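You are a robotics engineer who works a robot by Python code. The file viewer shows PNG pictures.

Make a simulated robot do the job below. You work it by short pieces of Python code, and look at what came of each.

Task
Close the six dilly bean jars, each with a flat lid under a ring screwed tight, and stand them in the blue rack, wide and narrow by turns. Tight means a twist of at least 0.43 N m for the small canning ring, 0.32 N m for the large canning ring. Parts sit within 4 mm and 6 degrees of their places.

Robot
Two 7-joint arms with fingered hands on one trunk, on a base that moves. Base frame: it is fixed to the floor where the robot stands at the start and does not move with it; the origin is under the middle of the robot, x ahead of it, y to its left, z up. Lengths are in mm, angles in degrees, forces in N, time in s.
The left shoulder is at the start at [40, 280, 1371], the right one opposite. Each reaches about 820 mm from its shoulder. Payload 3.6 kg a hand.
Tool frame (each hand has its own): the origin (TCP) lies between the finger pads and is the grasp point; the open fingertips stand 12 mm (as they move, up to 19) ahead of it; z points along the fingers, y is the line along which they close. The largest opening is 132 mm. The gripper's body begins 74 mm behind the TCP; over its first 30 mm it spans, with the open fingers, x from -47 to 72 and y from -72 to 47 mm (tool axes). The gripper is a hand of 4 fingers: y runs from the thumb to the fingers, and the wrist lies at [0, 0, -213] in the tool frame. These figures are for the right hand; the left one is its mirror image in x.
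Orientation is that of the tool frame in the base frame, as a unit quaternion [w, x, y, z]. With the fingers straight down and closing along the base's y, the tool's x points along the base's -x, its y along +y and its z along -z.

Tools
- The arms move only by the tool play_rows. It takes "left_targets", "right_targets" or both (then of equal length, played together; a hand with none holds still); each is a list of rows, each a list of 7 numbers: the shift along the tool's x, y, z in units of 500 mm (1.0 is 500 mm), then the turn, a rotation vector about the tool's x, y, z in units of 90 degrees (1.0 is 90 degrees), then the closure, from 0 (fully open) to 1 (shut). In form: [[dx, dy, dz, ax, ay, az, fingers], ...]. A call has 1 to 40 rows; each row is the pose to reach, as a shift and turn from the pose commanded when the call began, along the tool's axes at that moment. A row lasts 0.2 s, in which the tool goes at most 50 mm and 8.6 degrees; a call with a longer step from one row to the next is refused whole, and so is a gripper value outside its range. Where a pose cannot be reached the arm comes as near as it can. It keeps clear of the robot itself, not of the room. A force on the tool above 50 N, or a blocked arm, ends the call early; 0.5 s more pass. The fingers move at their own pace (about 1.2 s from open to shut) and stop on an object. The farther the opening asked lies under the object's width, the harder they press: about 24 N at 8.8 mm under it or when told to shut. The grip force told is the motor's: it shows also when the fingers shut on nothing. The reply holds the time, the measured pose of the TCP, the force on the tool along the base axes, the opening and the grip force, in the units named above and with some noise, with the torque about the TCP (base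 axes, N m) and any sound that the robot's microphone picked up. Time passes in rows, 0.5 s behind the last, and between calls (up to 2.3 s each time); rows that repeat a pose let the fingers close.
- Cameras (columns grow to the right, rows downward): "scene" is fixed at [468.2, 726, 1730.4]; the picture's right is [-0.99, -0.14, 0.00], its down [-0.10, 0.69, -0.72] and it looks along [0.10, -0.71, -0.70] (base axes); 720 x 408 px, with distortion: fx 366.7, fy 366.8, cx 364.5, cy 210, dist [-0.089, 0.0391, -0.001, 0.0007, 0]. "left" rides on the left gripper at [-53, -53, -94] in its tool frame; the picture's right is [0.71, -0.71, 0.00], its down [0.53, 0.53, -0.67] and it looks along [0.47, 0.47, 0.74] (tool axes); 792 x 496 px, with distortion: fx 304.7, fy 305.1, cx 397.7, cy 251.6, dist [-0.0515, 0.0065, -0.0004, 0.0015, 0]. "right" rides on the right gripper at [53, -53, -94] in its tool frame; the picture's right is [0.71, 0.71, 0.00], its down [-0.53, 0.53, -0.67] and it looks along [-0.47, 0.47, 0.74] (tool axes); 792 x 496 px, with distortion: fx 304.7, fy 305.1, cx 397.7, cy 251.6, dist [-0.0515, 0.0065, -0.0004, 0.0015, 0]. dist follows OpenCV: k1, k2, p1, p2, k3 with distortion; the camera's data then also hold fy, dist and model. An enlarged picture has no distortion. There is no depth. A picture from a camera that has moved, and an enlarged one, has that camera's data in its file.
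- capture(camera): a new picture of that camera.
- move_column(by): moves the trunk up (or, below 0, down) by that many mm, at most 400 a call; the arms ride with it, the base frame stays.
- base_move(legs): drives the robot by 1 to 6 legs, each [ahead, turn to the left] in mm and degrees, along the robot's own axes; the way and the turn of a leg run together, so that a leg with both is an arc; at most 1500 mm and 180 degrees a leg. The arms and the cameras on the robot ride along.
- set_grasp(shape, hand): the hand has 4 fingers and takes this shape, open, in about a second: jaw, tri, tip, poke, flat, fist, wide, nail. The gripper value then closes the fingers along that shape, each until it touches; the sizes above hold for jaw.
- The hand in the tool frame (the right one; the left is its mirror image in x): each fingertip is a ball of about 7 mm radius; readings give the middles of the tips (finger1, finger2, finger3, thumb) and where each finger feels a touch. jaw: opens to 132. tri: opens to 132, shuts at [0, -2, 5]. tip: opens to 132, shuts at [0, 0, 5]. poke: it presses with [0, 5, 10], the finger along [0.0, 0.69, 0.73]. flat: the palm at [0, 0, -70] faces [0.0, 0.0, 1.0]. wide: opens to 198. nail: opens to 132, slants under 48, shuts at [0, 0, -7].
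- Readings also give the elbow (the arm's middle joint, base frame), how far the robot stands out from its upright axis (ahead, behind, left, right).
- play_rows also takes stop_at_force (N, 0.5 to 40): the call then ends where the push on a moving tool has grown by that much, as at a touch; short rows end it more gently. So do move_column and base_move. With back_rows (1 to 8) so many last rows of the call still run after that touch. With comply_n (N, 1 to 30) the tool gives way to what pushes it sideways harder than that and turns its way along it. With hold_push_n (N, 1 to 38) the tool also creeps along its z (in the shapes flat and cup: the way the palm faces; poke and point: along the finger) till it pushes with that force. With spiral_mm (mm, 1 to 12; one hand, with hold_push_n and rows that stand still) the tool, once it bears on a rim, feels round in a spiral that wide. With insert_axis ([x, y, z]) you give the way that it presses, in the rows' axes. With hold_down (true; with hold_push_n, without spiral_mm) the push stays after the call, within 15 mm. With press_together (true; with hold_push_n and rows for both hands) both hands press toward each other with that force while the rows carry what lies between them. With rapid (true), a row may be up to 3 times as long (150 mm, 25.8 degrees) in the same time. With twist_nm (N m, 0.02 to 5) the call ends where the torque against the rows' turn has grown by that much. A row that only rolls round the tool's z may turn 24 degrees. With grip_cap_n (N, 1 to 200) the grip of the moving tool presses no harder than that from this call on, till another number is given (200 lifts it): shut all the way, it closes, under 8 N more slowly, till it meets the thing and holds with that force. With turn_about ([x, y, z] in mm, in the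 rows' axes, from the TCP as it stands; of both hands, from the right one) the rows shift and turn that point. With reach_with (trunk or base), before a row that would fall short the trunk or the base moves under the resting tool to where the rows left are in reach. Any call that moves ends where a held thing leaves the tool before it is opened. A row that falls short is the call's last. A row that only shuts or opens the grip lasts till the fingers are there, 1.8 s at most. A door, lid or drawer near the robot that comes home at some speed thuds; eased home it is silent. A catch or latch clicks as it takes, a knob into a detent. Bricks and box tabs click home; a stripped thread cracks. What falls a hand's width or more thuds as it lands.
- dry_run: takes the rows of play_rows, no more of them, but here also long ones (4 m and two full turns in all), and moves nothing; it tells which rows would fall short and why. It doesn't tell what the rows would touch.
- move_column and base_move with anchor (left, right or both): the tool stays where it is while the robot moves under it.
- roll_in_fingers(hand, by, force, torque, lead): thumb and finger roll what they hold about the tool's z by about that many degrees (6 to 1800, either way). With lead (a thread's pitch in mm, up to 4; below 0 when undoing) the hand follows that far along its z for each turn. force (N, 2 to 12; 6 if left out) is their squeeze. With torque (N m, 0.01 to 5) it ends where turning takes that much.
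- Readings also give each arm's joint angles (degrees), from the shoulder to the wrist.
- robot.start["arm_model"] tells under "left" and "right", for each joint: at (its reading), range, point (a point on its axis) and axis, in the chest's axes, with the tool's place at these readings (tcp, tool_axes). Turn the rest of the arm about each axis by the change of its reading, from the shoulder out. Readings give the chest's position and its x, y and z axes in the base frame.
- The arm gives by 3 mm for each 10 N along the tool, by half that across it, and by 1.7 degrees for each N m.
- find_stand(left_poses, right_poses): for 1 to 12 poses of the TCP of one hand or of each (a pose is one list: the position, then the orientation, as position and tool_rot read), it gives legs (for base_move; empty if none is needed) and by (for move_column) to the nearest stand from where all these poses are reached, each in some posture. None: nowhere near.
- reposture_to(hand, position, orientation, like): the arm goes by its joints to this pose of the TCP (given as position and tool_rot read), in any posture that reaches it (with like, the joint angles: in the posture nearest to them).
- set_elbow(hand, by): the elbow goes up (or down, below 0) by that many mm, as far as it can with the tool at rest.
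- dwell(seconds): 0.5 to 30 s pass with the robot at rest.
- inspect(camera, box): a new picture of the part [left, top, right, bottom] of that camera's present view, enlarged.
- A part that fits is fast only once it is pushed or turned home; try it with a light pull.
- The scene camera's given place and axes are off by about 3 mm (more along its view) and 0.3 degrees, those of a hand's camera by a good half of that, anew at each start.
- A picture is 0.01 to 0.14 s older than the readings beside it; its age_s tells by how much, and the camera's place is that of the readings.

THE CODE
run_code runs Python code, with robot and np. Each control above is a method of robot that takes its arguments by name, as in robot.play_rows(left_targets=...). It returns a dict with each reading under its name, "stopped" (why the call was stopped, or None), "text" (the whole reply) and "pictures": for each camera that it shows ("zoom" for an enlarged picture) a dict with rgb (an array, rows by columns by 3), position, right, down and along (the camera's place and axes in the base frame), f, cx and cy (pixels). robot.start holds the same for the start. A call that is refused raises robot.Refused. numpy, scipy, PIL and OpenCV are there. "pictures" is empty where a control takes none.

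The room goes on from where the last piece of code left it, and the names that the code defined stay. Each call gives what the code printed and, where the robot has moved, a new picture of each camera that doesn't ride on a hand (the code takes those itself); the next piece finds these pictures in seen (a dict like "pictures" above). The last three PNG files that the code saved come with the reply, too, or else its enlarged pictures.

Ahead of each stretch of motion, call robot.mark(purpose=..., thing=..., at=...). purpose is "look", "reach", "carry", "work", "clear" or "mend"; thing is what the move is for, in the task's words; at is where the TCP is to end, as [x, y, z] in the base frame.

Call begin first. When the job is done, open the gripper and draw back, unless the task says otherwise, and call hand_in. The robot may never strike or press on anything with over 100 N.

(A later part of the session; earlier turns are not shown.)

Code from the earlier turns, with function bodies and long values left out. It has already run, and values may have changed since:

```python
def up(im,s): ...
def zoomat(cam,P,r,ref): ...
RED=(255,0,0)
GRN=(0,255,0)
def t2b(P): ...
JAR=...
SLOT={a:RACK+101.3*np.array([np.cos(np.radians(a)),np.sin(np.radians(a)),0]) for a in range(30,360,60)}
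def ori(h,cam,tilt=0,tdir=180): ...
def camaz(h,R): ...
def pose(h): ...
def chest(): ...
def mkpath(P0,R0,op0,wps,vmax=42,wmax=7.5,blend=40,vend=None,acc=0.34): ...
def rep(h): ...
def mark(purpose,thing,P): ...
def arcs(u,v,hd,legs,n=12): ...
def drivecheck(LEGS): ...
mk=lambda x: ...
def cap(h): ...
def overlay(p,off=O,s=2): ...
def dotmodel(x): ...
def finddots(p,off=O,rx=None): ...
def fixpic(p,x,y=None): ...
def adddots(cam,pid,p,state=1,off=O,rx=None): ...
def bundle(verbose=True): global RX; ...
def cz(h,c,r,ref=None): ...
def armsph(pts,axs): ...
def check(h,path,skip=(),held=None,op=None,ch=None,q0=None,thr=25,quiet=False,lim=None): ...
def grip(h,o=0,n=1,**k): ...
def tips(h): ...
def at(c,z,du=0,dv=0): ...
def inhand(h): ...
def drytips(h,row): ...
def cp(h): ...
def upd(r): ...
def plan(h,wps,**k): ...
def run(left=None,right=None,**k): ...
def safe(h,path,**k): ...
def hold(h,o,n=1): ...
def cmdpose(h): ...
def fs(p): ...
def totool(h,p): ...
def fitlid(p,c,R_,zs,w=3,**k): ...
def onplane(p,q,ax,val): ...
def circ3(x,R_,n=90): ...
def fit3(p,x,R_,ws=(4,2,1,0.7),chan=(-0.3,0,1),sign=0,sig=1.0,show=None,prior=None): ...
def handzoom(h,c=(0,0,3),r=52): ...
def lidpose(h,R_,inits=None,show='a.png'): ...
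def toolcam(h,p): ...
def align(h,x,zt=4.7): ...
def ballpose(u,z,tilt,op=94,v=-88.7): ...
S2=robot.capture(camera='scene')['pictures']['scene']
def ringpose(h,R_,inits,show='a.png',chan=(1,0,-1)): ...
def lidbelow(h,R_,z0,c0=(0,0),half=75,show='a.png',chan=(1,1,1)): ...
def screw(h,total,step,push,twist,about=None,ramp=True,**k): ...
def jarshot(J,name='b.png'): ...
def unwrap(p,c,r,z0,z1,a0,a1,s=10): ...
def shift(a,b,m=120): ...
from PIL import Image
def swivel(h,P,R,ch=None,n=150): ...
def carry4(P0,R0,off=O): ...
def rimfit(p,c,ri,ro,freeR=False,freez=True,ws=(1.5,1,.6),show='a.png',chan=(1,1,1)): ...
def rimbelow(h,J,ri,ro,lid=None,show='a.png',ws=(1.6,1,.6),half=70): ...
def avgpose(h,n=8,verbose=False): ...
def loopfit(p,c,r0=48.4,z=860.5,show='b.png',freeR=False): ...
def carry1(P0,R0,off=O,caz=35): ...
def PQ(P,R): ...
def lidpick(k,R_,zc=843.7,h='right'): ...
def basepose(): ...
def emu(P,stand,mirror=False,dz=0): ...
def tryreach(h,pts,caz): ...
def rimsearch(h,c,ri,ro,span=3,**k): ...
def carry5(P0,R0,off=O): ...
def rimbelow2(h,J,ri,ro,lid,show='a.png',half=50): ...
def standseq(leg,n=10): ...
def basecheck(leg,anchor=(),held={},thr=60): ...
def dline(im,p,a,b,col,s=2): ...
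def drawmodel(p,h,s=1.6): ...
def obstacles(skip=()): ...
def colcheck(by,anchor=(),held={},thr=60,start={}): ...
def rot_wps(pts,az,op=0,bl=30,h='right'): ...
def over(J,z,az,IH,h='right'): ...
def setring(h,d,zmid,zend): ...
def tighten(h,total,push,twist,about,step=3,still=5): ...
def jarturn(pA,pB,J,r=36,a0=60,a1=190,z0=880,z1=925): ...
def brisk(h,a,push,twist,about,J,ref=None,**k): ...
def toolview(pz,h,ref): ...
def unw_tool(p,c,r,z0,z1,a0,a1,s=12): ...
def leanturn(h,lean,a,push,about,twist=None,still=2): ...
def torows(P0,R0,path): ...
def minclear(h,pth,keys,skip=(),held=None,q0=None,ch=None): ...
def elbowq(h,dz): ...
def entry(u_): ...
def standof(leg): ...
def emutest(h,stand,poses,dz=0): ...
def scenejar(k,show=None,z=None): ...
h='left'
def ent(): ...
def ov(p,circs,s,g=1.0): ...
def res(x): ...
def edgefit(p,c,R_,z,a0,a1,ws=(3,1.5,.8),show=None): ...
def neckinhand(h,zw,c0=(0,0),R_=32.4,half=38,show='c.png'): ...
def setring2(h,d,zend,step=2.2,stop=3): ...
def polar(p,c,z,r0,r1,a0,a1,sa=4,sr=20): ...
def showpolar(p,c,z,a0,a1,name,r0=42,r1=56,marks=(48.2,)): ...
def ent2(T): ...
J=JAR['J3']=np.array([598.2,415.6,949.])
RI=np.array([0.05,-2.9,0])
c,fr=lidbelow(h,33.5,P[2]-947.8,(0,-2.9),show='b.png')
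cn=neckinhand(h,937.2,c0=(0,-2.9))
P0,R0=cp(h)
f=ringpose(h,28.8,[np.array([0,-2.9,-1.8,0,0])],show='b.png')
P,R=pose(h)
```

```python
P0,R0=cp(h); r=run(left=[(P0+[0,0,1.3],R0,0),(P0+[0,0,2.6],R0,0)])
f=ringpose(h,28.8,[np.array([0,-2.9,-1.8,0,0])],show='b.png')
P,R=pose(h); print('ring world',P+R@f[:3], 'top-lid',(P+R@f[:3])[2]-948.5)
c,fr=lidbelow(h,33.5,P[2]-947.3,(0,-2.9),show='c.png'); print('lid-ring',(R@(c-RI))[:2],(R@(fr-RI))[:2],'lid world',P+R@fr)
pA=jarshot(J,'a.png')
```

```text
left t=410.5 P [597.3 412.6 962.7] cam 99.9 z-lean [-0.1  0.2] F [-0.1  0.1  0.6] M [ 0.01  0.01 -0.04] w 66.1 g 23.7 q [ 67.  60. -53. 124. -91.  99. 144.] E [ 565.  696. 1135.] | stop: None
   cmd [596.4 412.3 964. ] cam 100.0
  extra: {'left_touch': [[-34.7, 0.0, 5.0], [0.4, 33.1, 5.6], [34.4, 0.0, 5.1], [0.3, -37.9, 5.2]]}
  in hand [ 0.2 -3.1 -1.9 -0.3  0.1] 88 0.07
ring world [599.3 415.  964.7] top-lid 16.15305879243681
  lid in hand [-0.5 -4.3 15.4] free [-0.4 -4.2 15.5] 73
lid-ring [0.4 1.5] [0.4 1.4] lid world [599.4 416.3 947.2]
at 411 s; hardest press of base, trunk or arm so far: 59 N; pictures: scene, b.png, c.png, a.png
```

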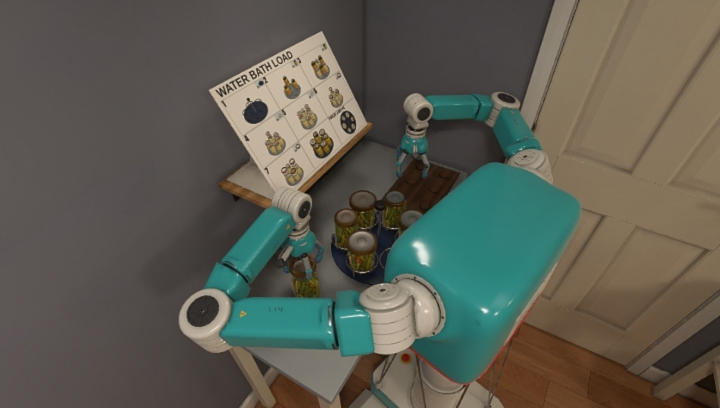

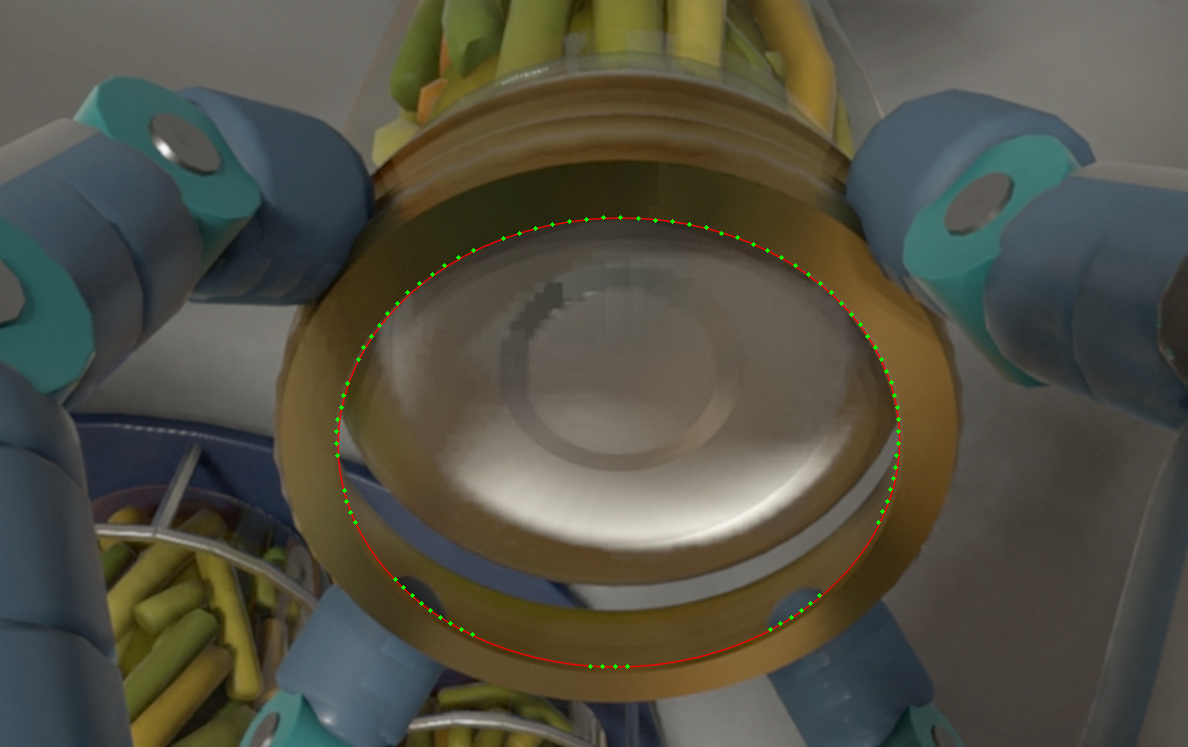

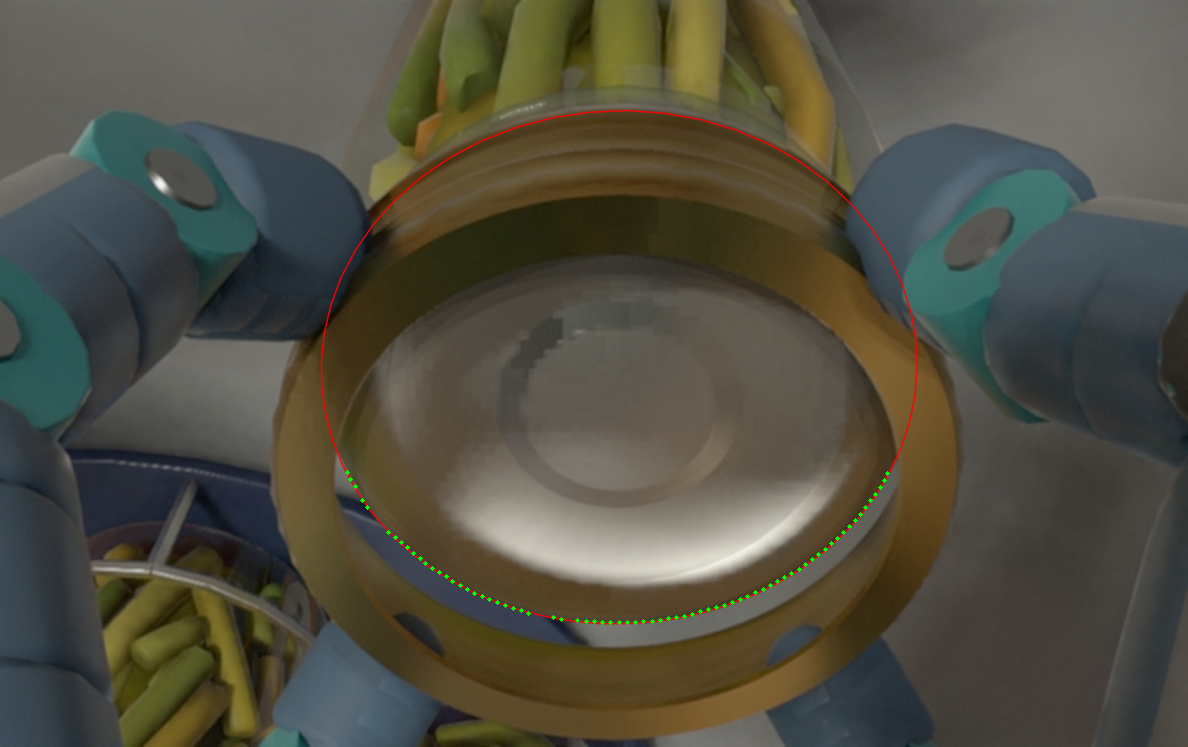

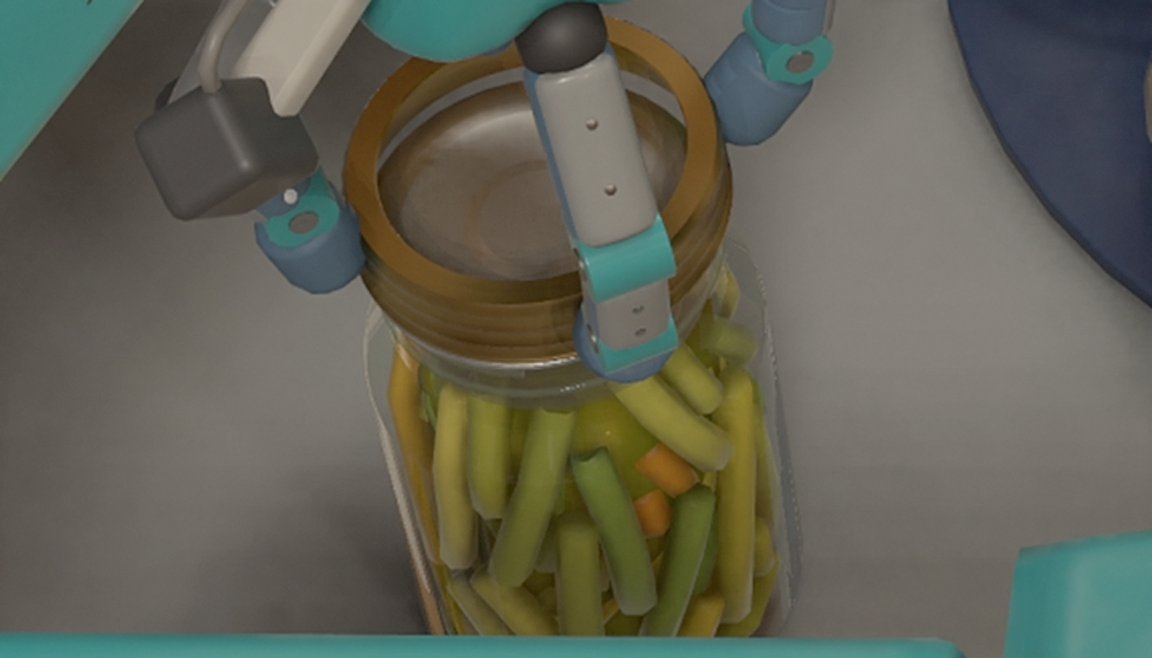

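```python
h='left'; P0,R0=cp(h); print(P0); T=np.array([596.8,413.0,966.0]); mark('carry','small canning ring',at(J,951))
rows=[(T,R0,0)]+[(at(T,z),R0,0) for z in (964.2,962.6,961,959.2,957,954.6,952.2,949.8,947.5)]
r=run(left=rows,stop_at_force=2.8); tips(h)
f=ringpose(h,28.8,[np.array([0,-2.9,-1.8,0,0])],show='b.png')
P,R=pose(h); print('ring world',P+R@f[:3], 'top-lid',(P+R@f[:3])[2]-948.5)
pA=jarshot(J,'a.png')
```

```text
[596.4 412.3 964. ]
left t=413.1 P [596.2 412.7 950.9] cam 99.8 z-lean [-0.1  0.1] F [-0.9 -2.3 -0.2] M [ 0.01 -0.03 -0.01] w 66.1 g 24.1 q [ 65.  60. -54. 124. -92.  98. 144.] E [ 563.  698. 1126.] | stop: stopped in row 10 (left hand): the force on the tool changed by as much as was asked; the commanded pose now lies on the row's line, as far along as the tool got
   cmd [596.8 413.3 951. ] cam 100.0
  extra: {'left_touch': [[-34.7, 0.3, 5.7], [0.0, 32.9, 4.3], [36.0, 0.2, 5.0], [-0.5, -37.3, 5.1]], 'stopped in row 10 (left hand)': "the force on the tool changed by as much as was asked; the commanded pose now lies on the row's line, as far along as the tool got"}
  tips [[-38.5, -0.2, 4.6], [-0.1, 35.4, 5.3], [38.7, -0.2, 5.0], [-0.6, -41.3, 5.3]] centre [ 0.1 -2.9] R-7 31.5 world [597.9 415.  950.9]
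  in hand [ 0.3 -3.  -1.7 -0.3  0.3] 119 0.05
ring world [598.2 414.9 952.6] top-lid 4.115882168958933
at 413 s; hardest press of base, trunk or arm so far: 59 N; pictures: scene, b.png, a.png
```

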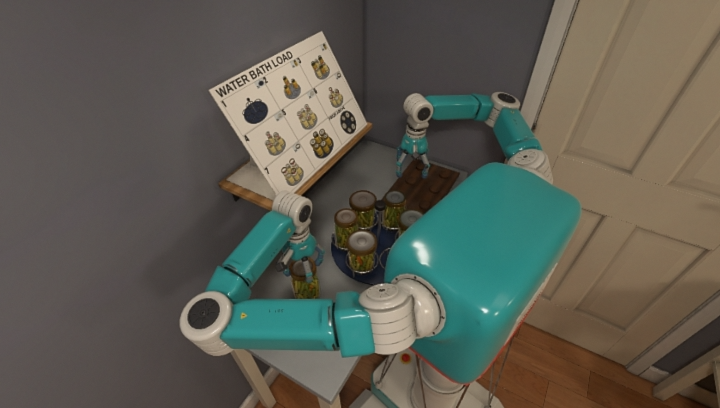

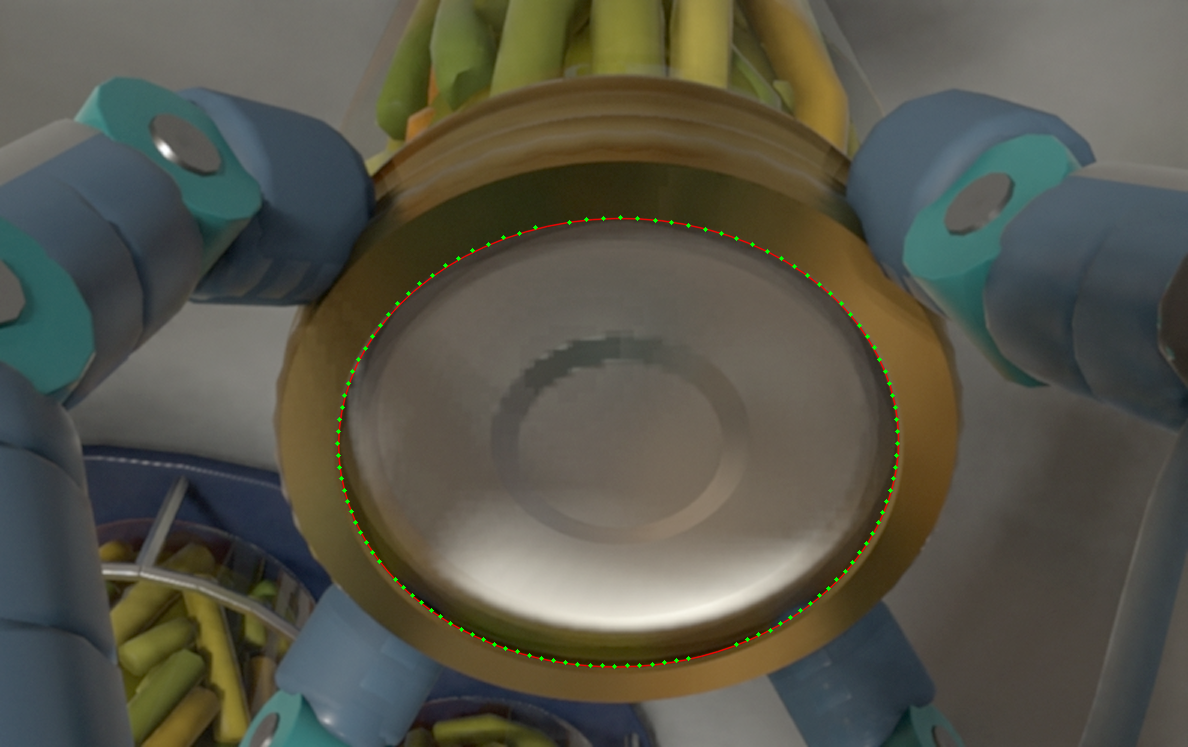

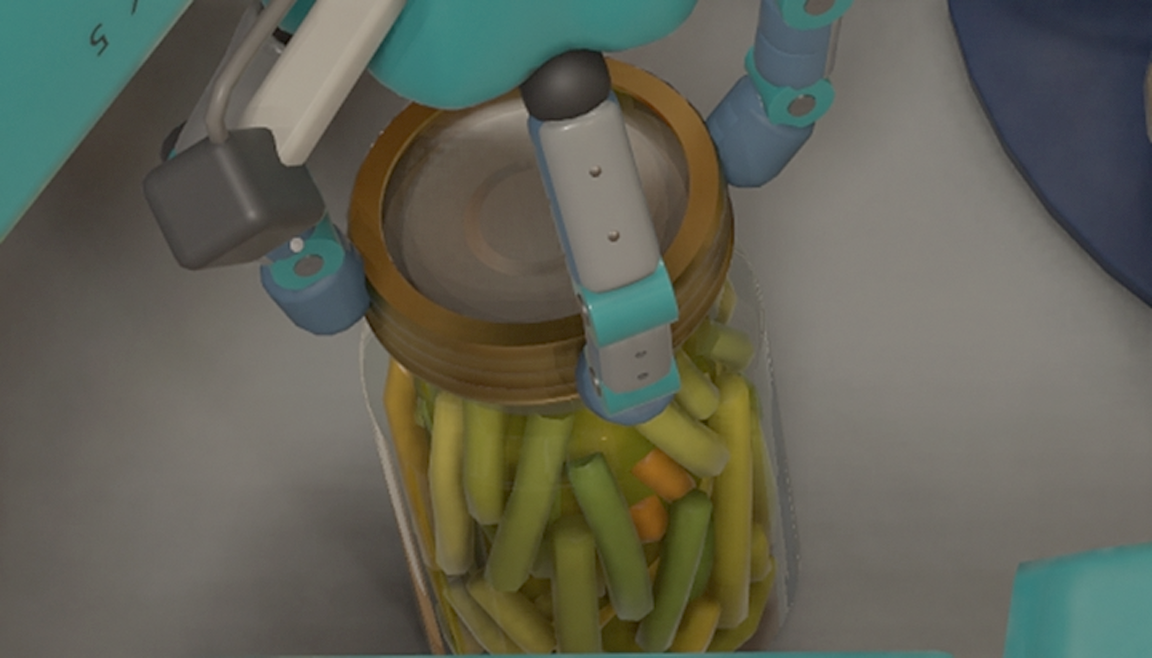

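```python
IH=np.array([0.2,-2.95,0]); J=JAR['J3']=np.array([598.3,415.0,948.5])
check(h,[over(J,945,a,IH,h)[:3] for a in range(100,-210,-15)],op=66,skip=('J3',),thr=30); assert not check.bad
mark('work','small canning ring',at(J,947))
r=screw(h,278,14,8,0.12,about=IH)
pB=jarshot(J,'a.png'); print(jarturn(pA,pB,J,r=32,a0=80,a1=190,z0=885,z1=920))
f=ringpose(h,28.8,[np.array([0.3,-3,-1.8,0,0])],show='b.png')
P,R=pose(h); print('ring world',P+R@f[:3], 'TCP-lid',P[2]-J[2])
```

```text
plan left 21 rows; q [  68.   62.  -59.  123.  -92.   94. -156.] elbow [ 564.  699. 1140.] {'shelf': (14, 'neck', 17), 'card': (28, 'neck', 18), 'brL': (22, 'cam', 9)} ok []
left t=418.6 P [602.1 414.8 946.1] cam -177.6 z-lean [-0.1  0.1] F [2.  1.2 6.3] M [0.04 0.04 0.06] w 66.1 g 24.2 q [  67.   61.  -57.  123.  -92.   95. -134.] E [ 560.  701. 1135.] | stop: None
  extra: {'left_touch': [[-35.1, 0.0, 4.7], [-0.8, 32.3, 5.3], [36.2, -0.3, 4.6], [0.5, -38.0, 3.9]]}
  tips [[-38.5, -0.2, 4.6], [-0.1, 35.4, 5.3], [38.7, -0.2, 5.0], [-0.5, -40.7, 4.2]] centre [ 0.1 -2.6] R-7 31.4 world [600.2 416.7 946.1]
  turned 277.5, sank 4.8, cmd [600.9 413.9 943. ]
(-7.2, 0.79)
  in hand [ 0.2 -3.3 -2.5 -0.3  0.1] 120 0.05
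ring world [599.8 417.2 948.6] TCP-lid -2.3999999999999773
at 419 s; hardest press of base, trunk or arm so far: 59 N; pictures: scene, a.png, b.png
```

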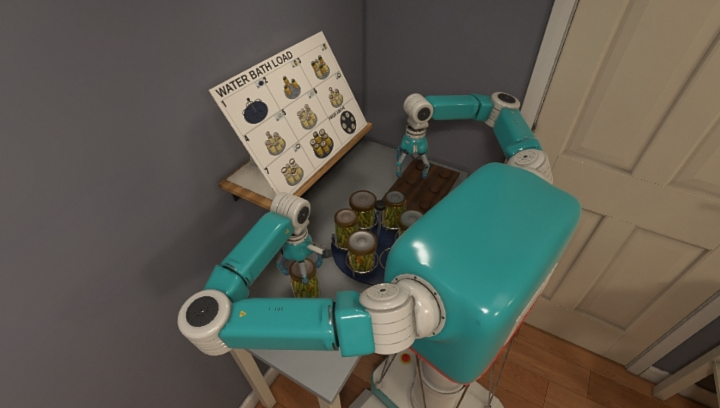

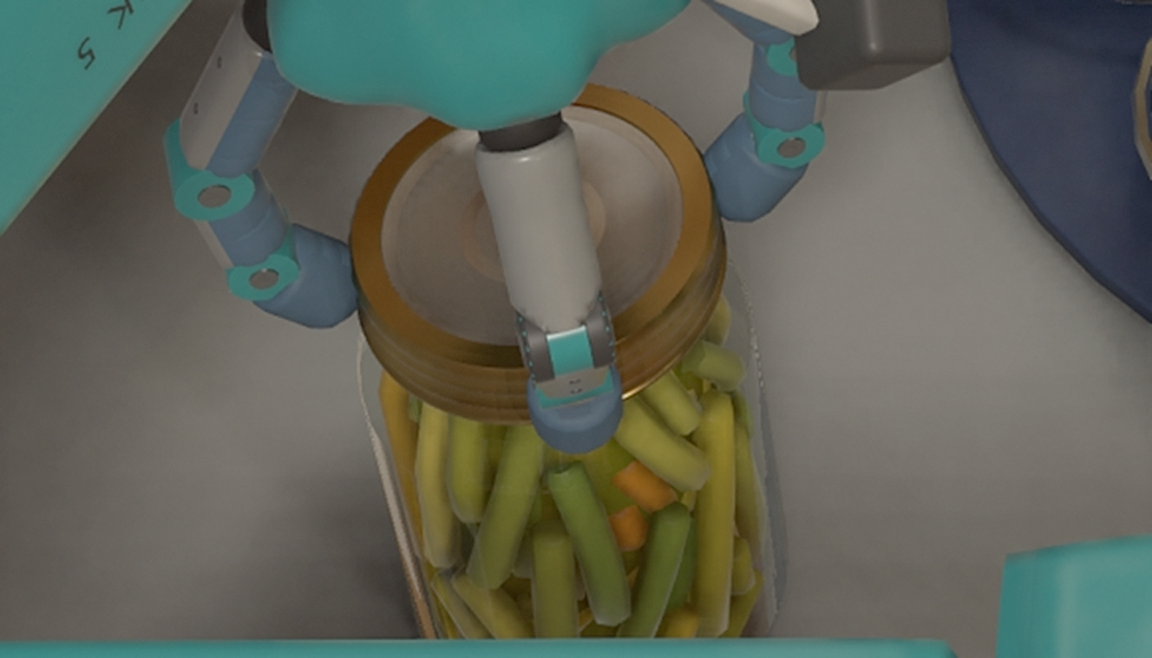

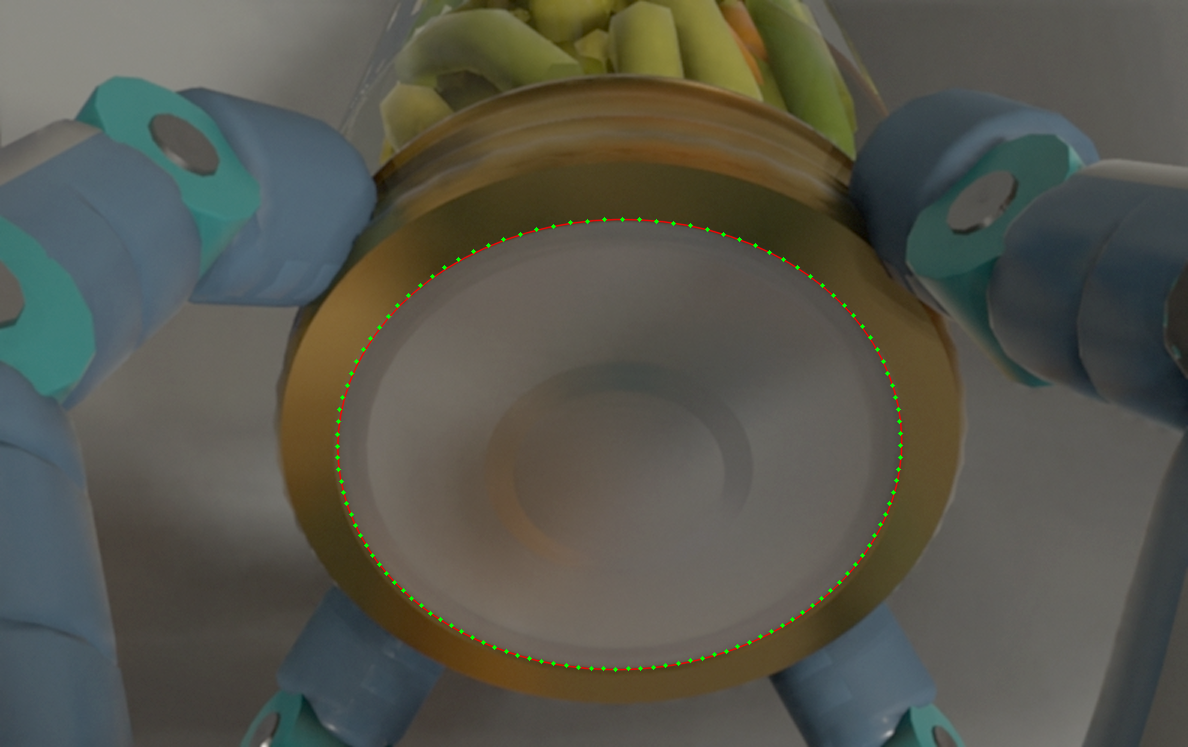

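```python
IH=np.array([0.2,-3.0,0])
r=tighten(h,17,37,0.70,IH,step=2.83,still=7)
pC=jarshot(J,'a.png'); print(jarturn(pB,pC,J,r=32,a0=80,a1=190,z0=885,z1=920))
```

```text
left t=421.9 P [601.8 412.9 944.1] cam 166.5 z-lean [ 0.3 -0.1] F [-0.7  1.3 36.5] M [0.18 0.14 0.67] w 66.8 g 23.6 q [  67.   61.  -58.  123.  -93.   95. -150.] E [ 561.  699. 1134.] | stop: None
  extra: {'left_still pressing with': 37, 'left_touch': [[-35.0, -0.4, 4.1], [-0.4, 31.7, 4.6], [36.3, -0.5, 3.8], [1.2, -38.1, 4.1]]}
  tips [[-37.9, 0.2, 3.5], [0.4, 36.6, 4.7], [39.5, -0.2, 3.4], [-0.5, -40.7, 4.2]] centre [ 0.8 -2.1] R-7 31.7 world [601.4 415.  944.1]
  turned 15.9 cmd [600.1 413.4 927. ]
(-5.3, 0.78)
at 422 s; hardest press of base, trunk or arm so far: 59 N; pictures: scene, a.png
```

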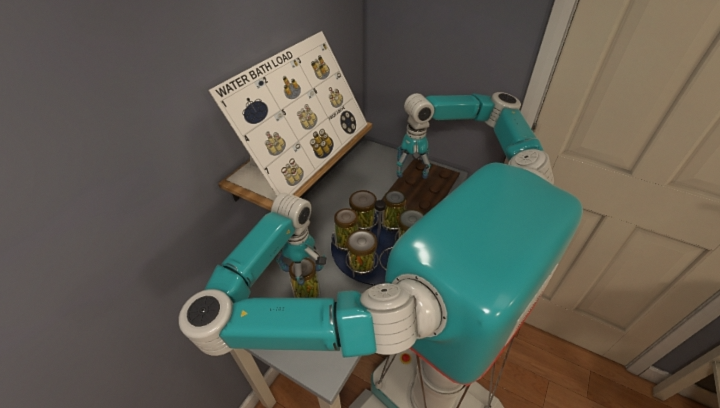

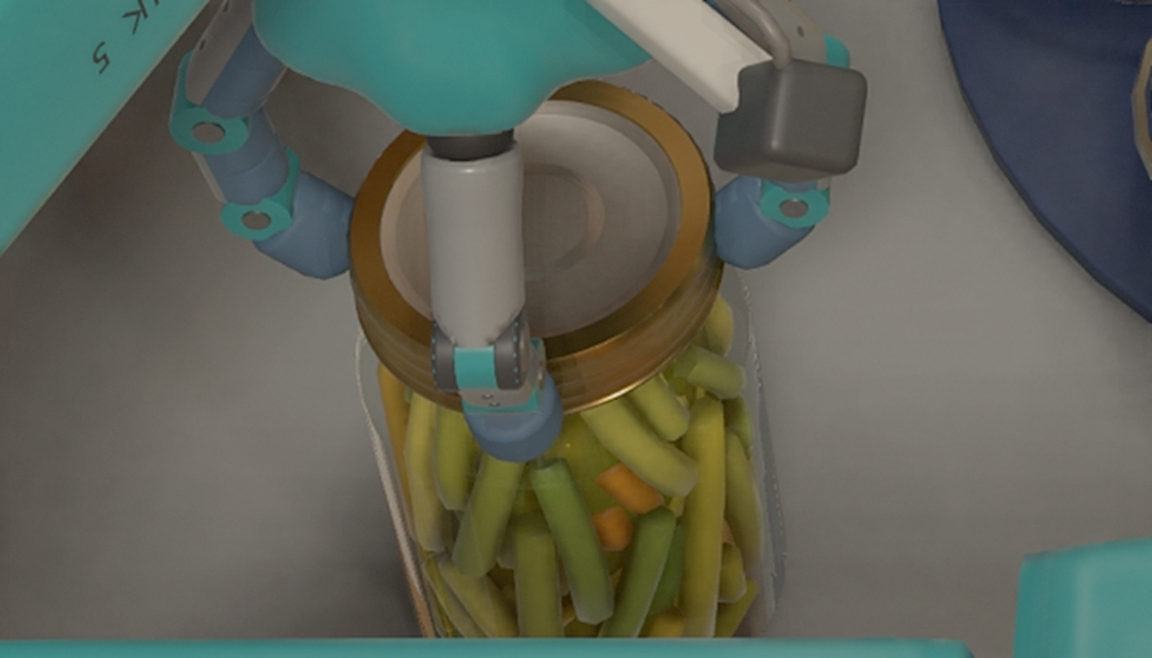

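```python
P0,R0=cp(h); az=camaz(h,R0)+1.1; Pa=at(P0,946.0); HJR=(40,12,127)
rel=[(at(Pa,937),ori(h,az-.5),0),(Pa,ori(h,az),0)]
pth=rel+mkpath(Pa,ori(h,az),0,[(at(Pa,975,-2),ori(h,az+3),0,15),(at(Pa,1003,-25,-4),ori(h,az+22),0,0)],vmax=30)
safe(h,pth,op=66,held=HJR,skip=('J3','table'),thr=35)
mark('carry','dilly bean jar',at(SLOT[150],951)); r=run(left=pth); tips(h)
JAR.pop('J3'); basecheck([-90,0],held={'left':HJR})
f=ringpose(h,28.8,[np.array([0.2,-3.2,-2.5,0,0])],show='b.png')
```

```text
plan left 8 rows; q [  73.   62.  -54.  127.  -83.   99. -123.] elbow [ 565.  695. 1167.] {'shelf': (15, 'neck', 1), 'card': (28, 'neck', 1)} ok []
left t=424.0 P [ 575.4  409.6 1002.4] cam -171.7 z-lean [0.1 0.1] F [-0.1  0.4 -7.1] M [ 0.02 -0.01 -0.01] w 66.4 g 23.5 q [  73.   62.  -54.  127.  -83.   99. -122.] E [ 567.  695. 1165.] | stop: None
   cmd [ 575.2  409.2 1003. ] cam -171.9
  extra: {'left_touch': [[-34.1, -0.2, 5.1], [-0.4, 31.5, 4.8], [34.9, 0.1, 4.5], [-0.4, -37.5, 4.4]]}
  tips [[-37.8, -0.4, 4.7], [0.5, 36.5, 5.1], [39.6, -0.6, 5.8], [-0.5, -40.7, 4.2]] centre [ 0.9 -2.1] R-7 31.7 world [ 574.3  411.6 1002.4]
left ends [ 493.  431. 1015.] elbow [ 481.  717. 1176.] q [  73.   62.  -54.  127.  -83.   99. -122.] e 0.0 {'shelf': (43, 'palm'), 'card': (54, 'palm')}
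right ends [ 423.  -49. 1008.] elbow [ 217. -249. 1169.] q [ 69.  67. -52. 118.  94. -99.  71.] e 0.0 {'rightwall': (37, 'elbow'), 'J1': (42, 'finger')}
chest [ 101.3  307.3 1148.3]
  in hand [ 0.1 -3.3 -2.3 -0.4 -0.2] 113 0.06
at 424 s; hardest press of base, trunk or arm so far: 59 N; pictures: scene, b.png
```

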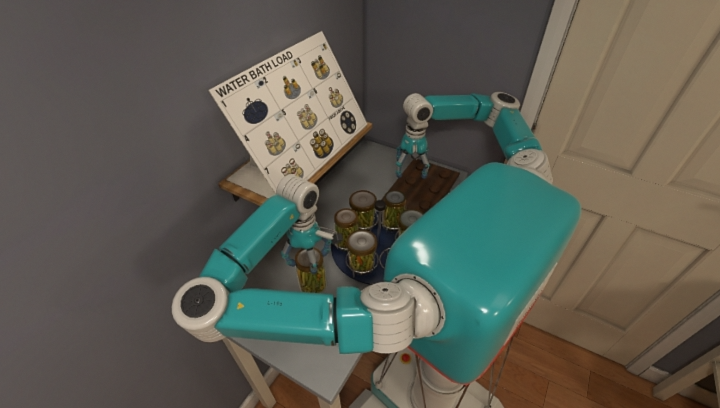

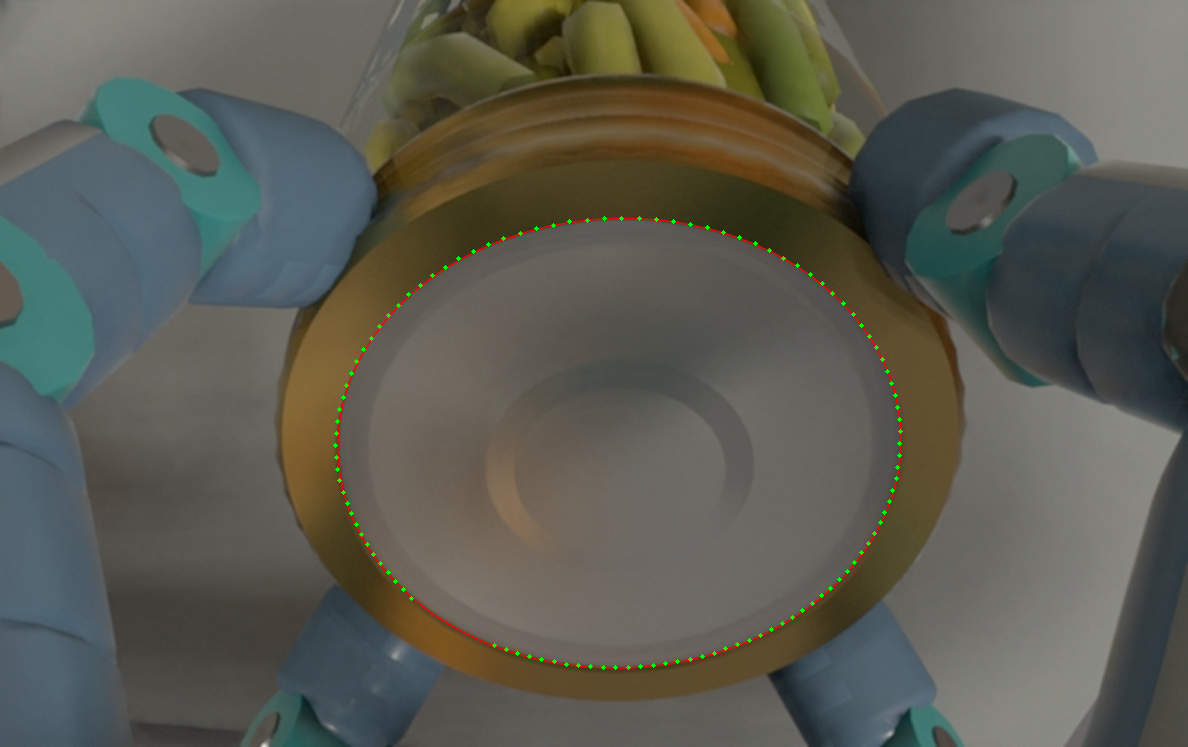

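```python
r=upd(robot.base_move(legs=[[-90,0]])); rep('left'); rep('right'); print(basepose(),chest()[0])
pz=fs(zoomat('scene',t2b(at(SLOT[150],860)),66,S2)); Ls=loopfit(pz,SLOT[150],r0=48.2,show='a.png')
L90=loopfit(fs(zoomat('scene',t2b(at(SLOT[90],860)),70,S2)),SLOT[90],r0=48.2,show='b.png')
S=SLOT[150]; IH=np.array([0.2,-3.1,0])
def ov_(c,z,az,bl): R=ori(h,az); return (at(c,z)-R@IH,R,0,bl)
wps=[ov_((425,360),1006,225,45),ov_((404,262),1006,262,25),ov_(S,1003,284,0)]
pth=plan(h,wps,vmax=34)
check(h,pth,op=66,held=HJR,thr=35); print(robot.dry_run(left_targets=torows(*cp(h),pth+[ov_(S,950,284,0)[:3]]))['text'].split('\n')[0])
```

```text
left t=425.7 P [ 488.4  432.  1001.7] cam -171.7 z-lean [0.1 0.1] F [-0.4  0.1 -6.5] M [-0.01  0.02  0.02] w 66.4 g 24.1 q [  73.   62.  -54.  127.  -83.   99. -123.] E [ 477.  718. 1169.] | stop: None
right t=425.7 P [420.5 -49.7 994. ] cam 115.0 z-lean [-0.2  0.2] F [0.2 0.1 0.2] M [-0.    0.01 -0.01] w 94.4 g 0.0 q [ 69.  67. -52. 118.  94. -99.  71.] E [ 220. -250. 1160.] | stop: None
(np.float64(94.80534715836333), np.float64(308.62546257589025), -14.000000000000004) [  99.8  306.3 1148. ]
  loop [421.9 205.1  48.1] 120
  loop [511.1 253.9  48.2] 57
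 plan left 15 rows; q [ 93.  22. -67. 102. -86.  96.  -9.] elbow [ 506.  482. 1185.] {'rack': (4, 'held', 13), 'J2': (12, 'held', 12), 'J5': (20, 'held', 14)} BAD [('rack', 'held', 7, 7), ('rack', 'held', 7, 8), ('rack', 'held', 7, 9)]
every row is in reach
at 426 s; hardest press of base, trunk or arm so far: 59 N; pictures: scene, a.png, b.png
```

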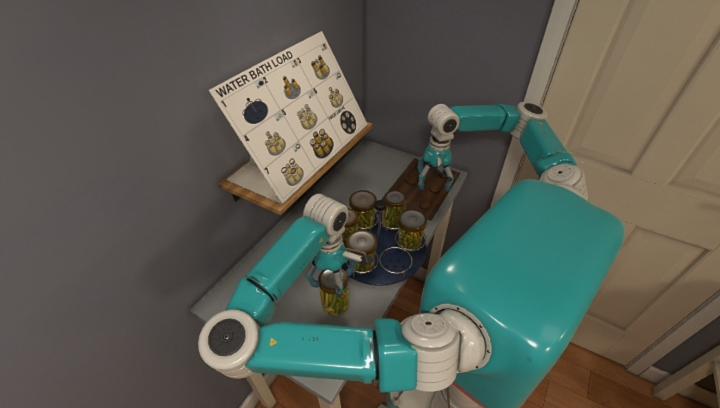

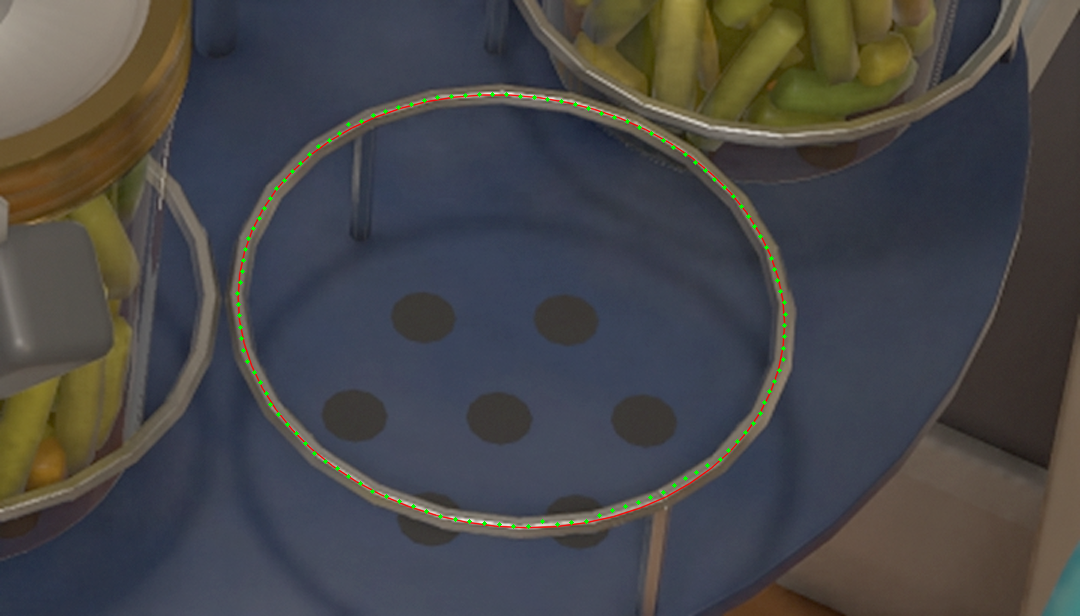

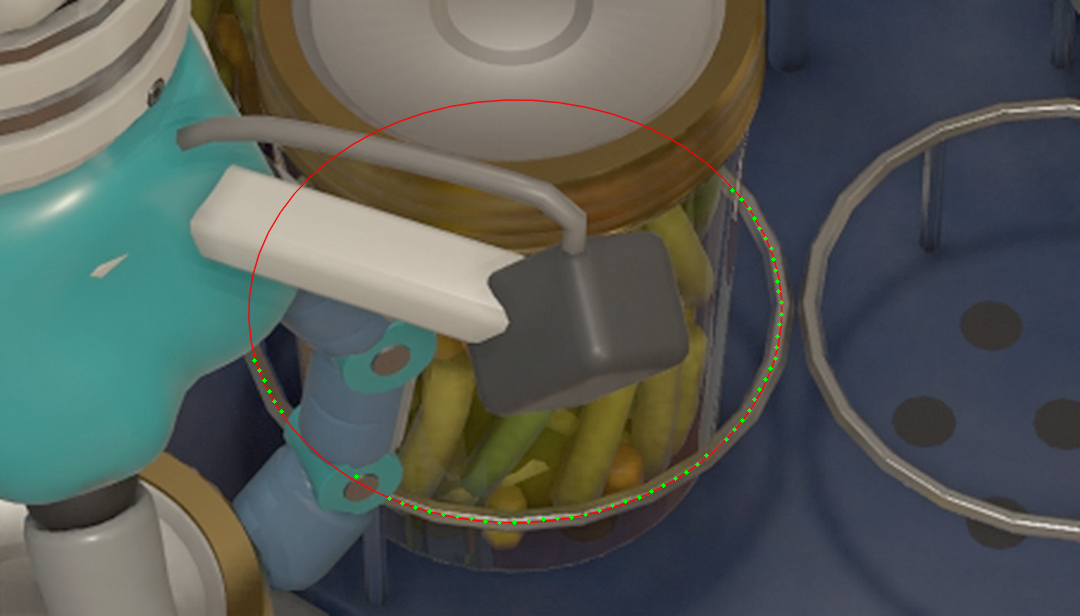

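```python
wps=[ov_((422,360),1007,225,45),ov_((401,260),1007,262,22),ov_(S,1003,284,0)]
pth=plan(h,wps,vmax=34); safe(h,pth,op=66,held=HJR,thr=35,lim={'rack':3})
r=run(left=pth); tips(h)
ref=cap(h); Image.fromarray(up(ref['rgb'],1.6)).save('c.png')
Lp=loopfit(cz(h,at(S,860),60,ref),S,r0=48.2,show='b.png')
f=ringpose(h,28.8,[np.array([0.2,-3.2,-2.5,0,0])],show=None); P,R=pose(h); W=P+R@f[:3]; print('ring',W,'off',W[:2]-Lp[:2])
pz=fs(zoomat('scene',t2b(at(S,890)),90,S2)); Image.fromarray(ov(pz,[(at(W,W[2]-129),38,GRN),(at(Ls,860.5),48.2,RED)],2)).save('a.png')
```

```text
plan left 15 rows; q [ 93.  22. -67. 102. -86.  96.  -9.] elbow [ 506.  482. 1186.] {'rack': (4, 'held', 13), 'J2': (14, 'held', 13), 'J5': (20, 'held', 14)} ok []
left t=429.6 P [ 424.3  207.6 1005.9] cam -76.1 z-lean [-0.4 -0.1] F [-0.3 -0.6 -6.4] M [ 0.02  0.01 -0.01] w 66.4 g 24.3 q [ 93.  22. -66. 102. -86.  96.  -9.] E [ 506.  483. 1192.] | stop: None
   cmd [ 423.4  206.3 1003. ] cam -76.0
  extra: {'left_touch': [[-34.9, 0.4, 4.8], [0.9, 32.0, 4.4], [36.2, -0.1, 5.7], [-0.1, -37.8, 4.0]]}
  tips [[-37.8, -0.4, 4.7], [0.5, 36.5, 5.1], [39.6, -0.6, 5.8], [-0.5, -40.7, 4.2]] centre [ 0.9 -2.1] R-7 31.7 world [ 422.5  206.3 1005.9]
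  loop [423.  204.2  48.2] 64
  in hand [ 0.1 -3.4 -2.7 -1.2 -0.3] 95 0.11
ring [ 422.5  204.7 1008.6] off [-0.5  0.5]
at 430 s; hardest press of base, trunk or arm so far: 59 N; pictures: scene, c.png, b.png, a.png
```

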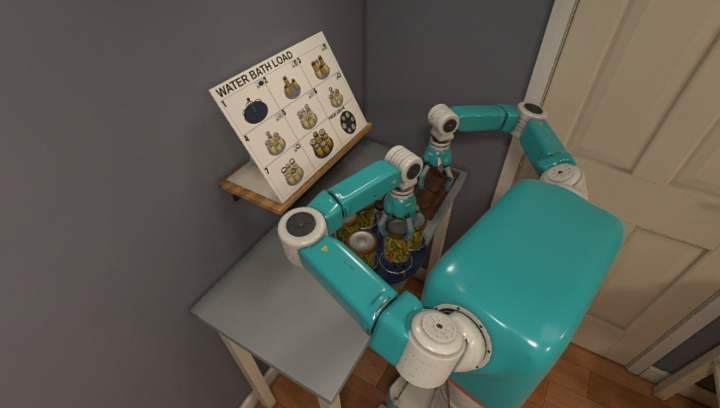

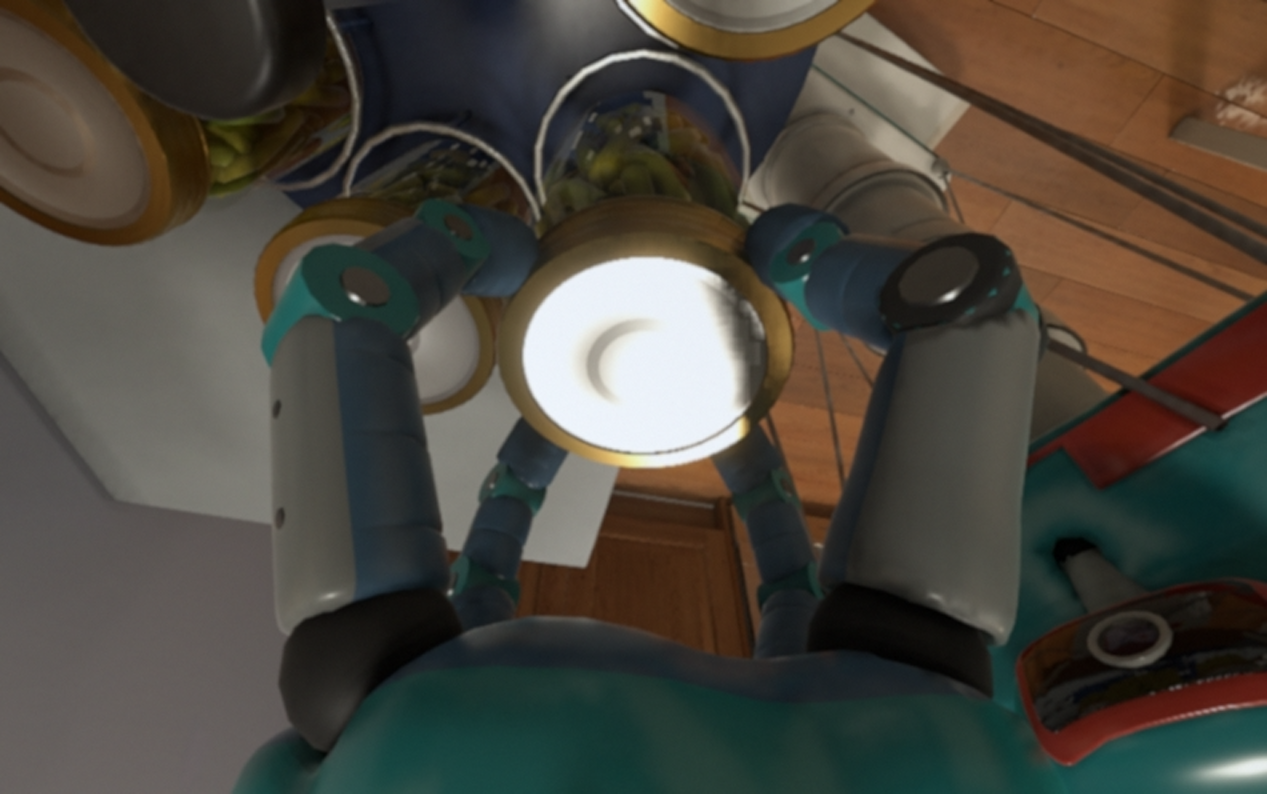

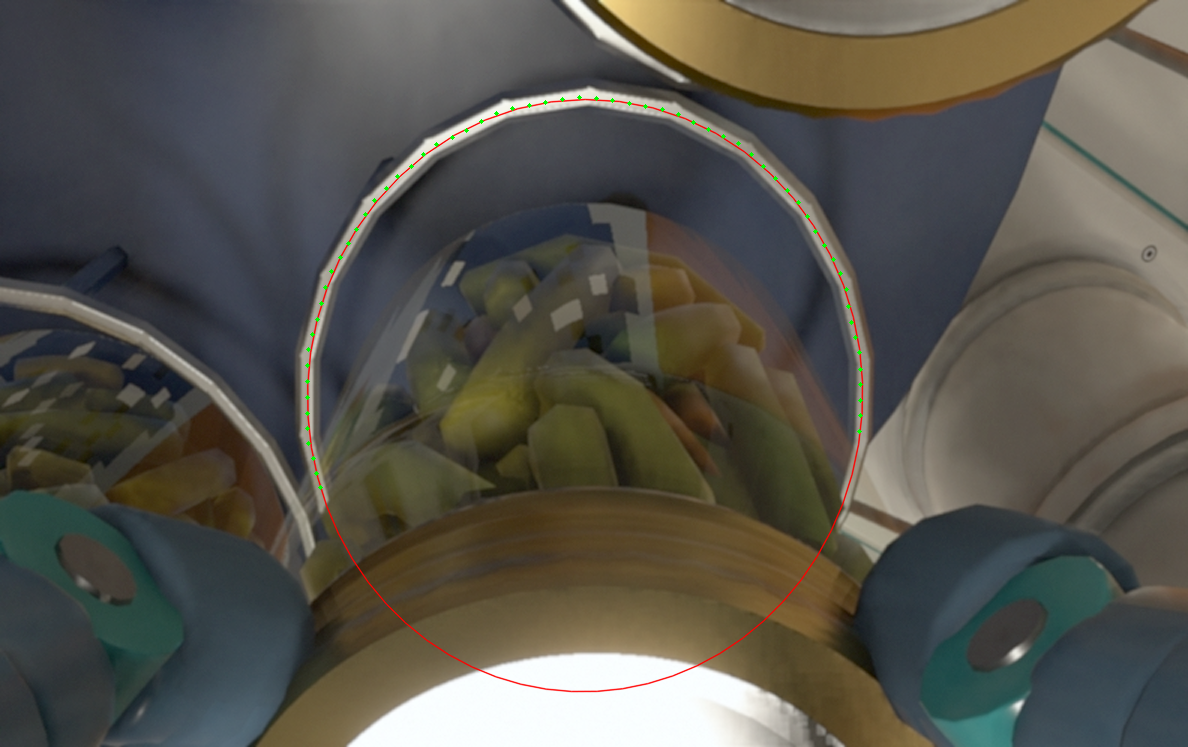

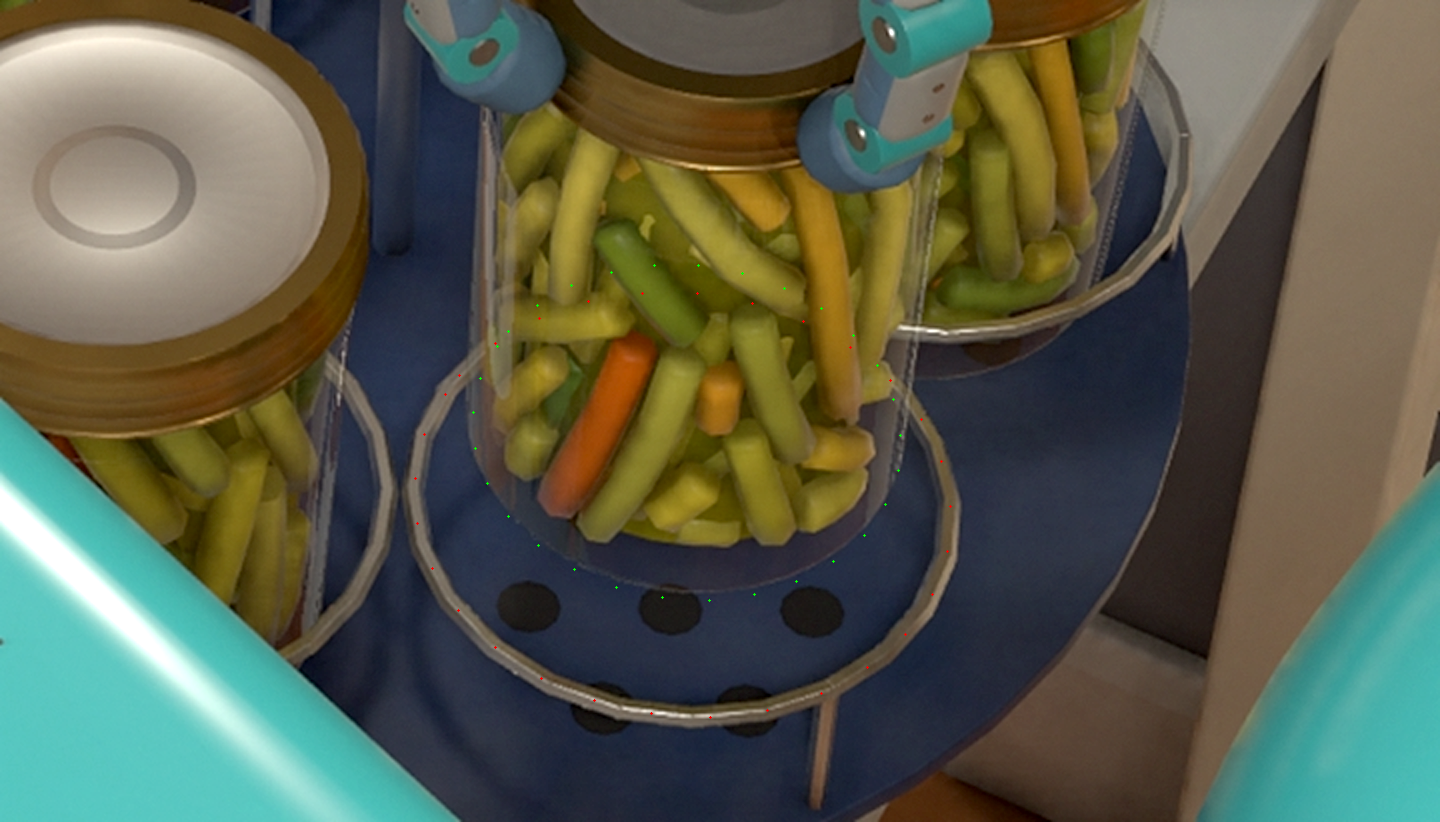

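```python
P0,R0=cp(h); T=P0+[0.3,-0.2,0]
rows=[(at(T,z),R0,0) for z in (998,989,978,968,961,957,954.3,952.3,950.8)]
check(h,rows,op=66,held=HJR,skip=('rack','table'),thr=30)
r=run(left=rows); tips(h)
ref=cap(h); Lp=loopfit(cz(h,at(S,860),60,ref),S,r0=48.2,show='b.png')
f=ringpose(h,28.8,[np.array([0.2,-3.2,-2.5,0,0])],show='c.png'); P,R=pose(h); W=P+R@f[:3]; print('ring',W,'off',W[:2]-Lp[:2])
pz=fs(zoomat('scene',t2b(at(S,890)),90,S2)); Image.fromarray(ov(pz,[(at(Ls,826.5),38,GRN),(at(Ls,860.5),48.2,RED)],2)).save('a.png')
```

```text
plan left 9 rows; q [ 88.  21. -71. 103. -92.  92.  -9.] elbow [ 507.  483. 1157.] {'knob': (26, 'finger', 8), 'J2': (14, 'held', 0), 'J5': (19, 'finger', 5)} ok []
left t=431.6 P [423.1 206.3 952.9] cam -76.1 z-lean [-0.2 -0.2] F [-0.2  0.7 -1.7] M [ 0.05 -0.01 -0.03] w 66.4 g 24.2 q [ 89.  21. -71. 103. -91.  92.  -9.] E [ 505.  483. 1158.] | stop: None
   cmd [423.8 206.1 951. ] cam -76.0
  extra: {'left_touch': [[-35.7, -0.2, 5.6], [0.2, 31.4, 4.7], [37.0, 0.2, 5.1], [-0.1, -37.9, 4.6]]}
  tips [[-37.8, -0.4, 4.7], [0.5, 36.5, 5.1], [39.6, -0.6, 5.8], [-0.5, -40.7, 4.2]] centre [ 0.9 -2.1] R-7 31.7 world [421.3 204.9 952.9]
  loop [422.4 203.8  48.2] 57
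  in hand [ 0.6 -3.3 -1.7  0.1  0.6] 96 0.09
ring [420.9 203.8 954.6] off [-1.4 -0. ]
at 432 s; hardest press of base, trunk or arm so far: 59 N; pictures: scene, b.png, c.png, a.png
```

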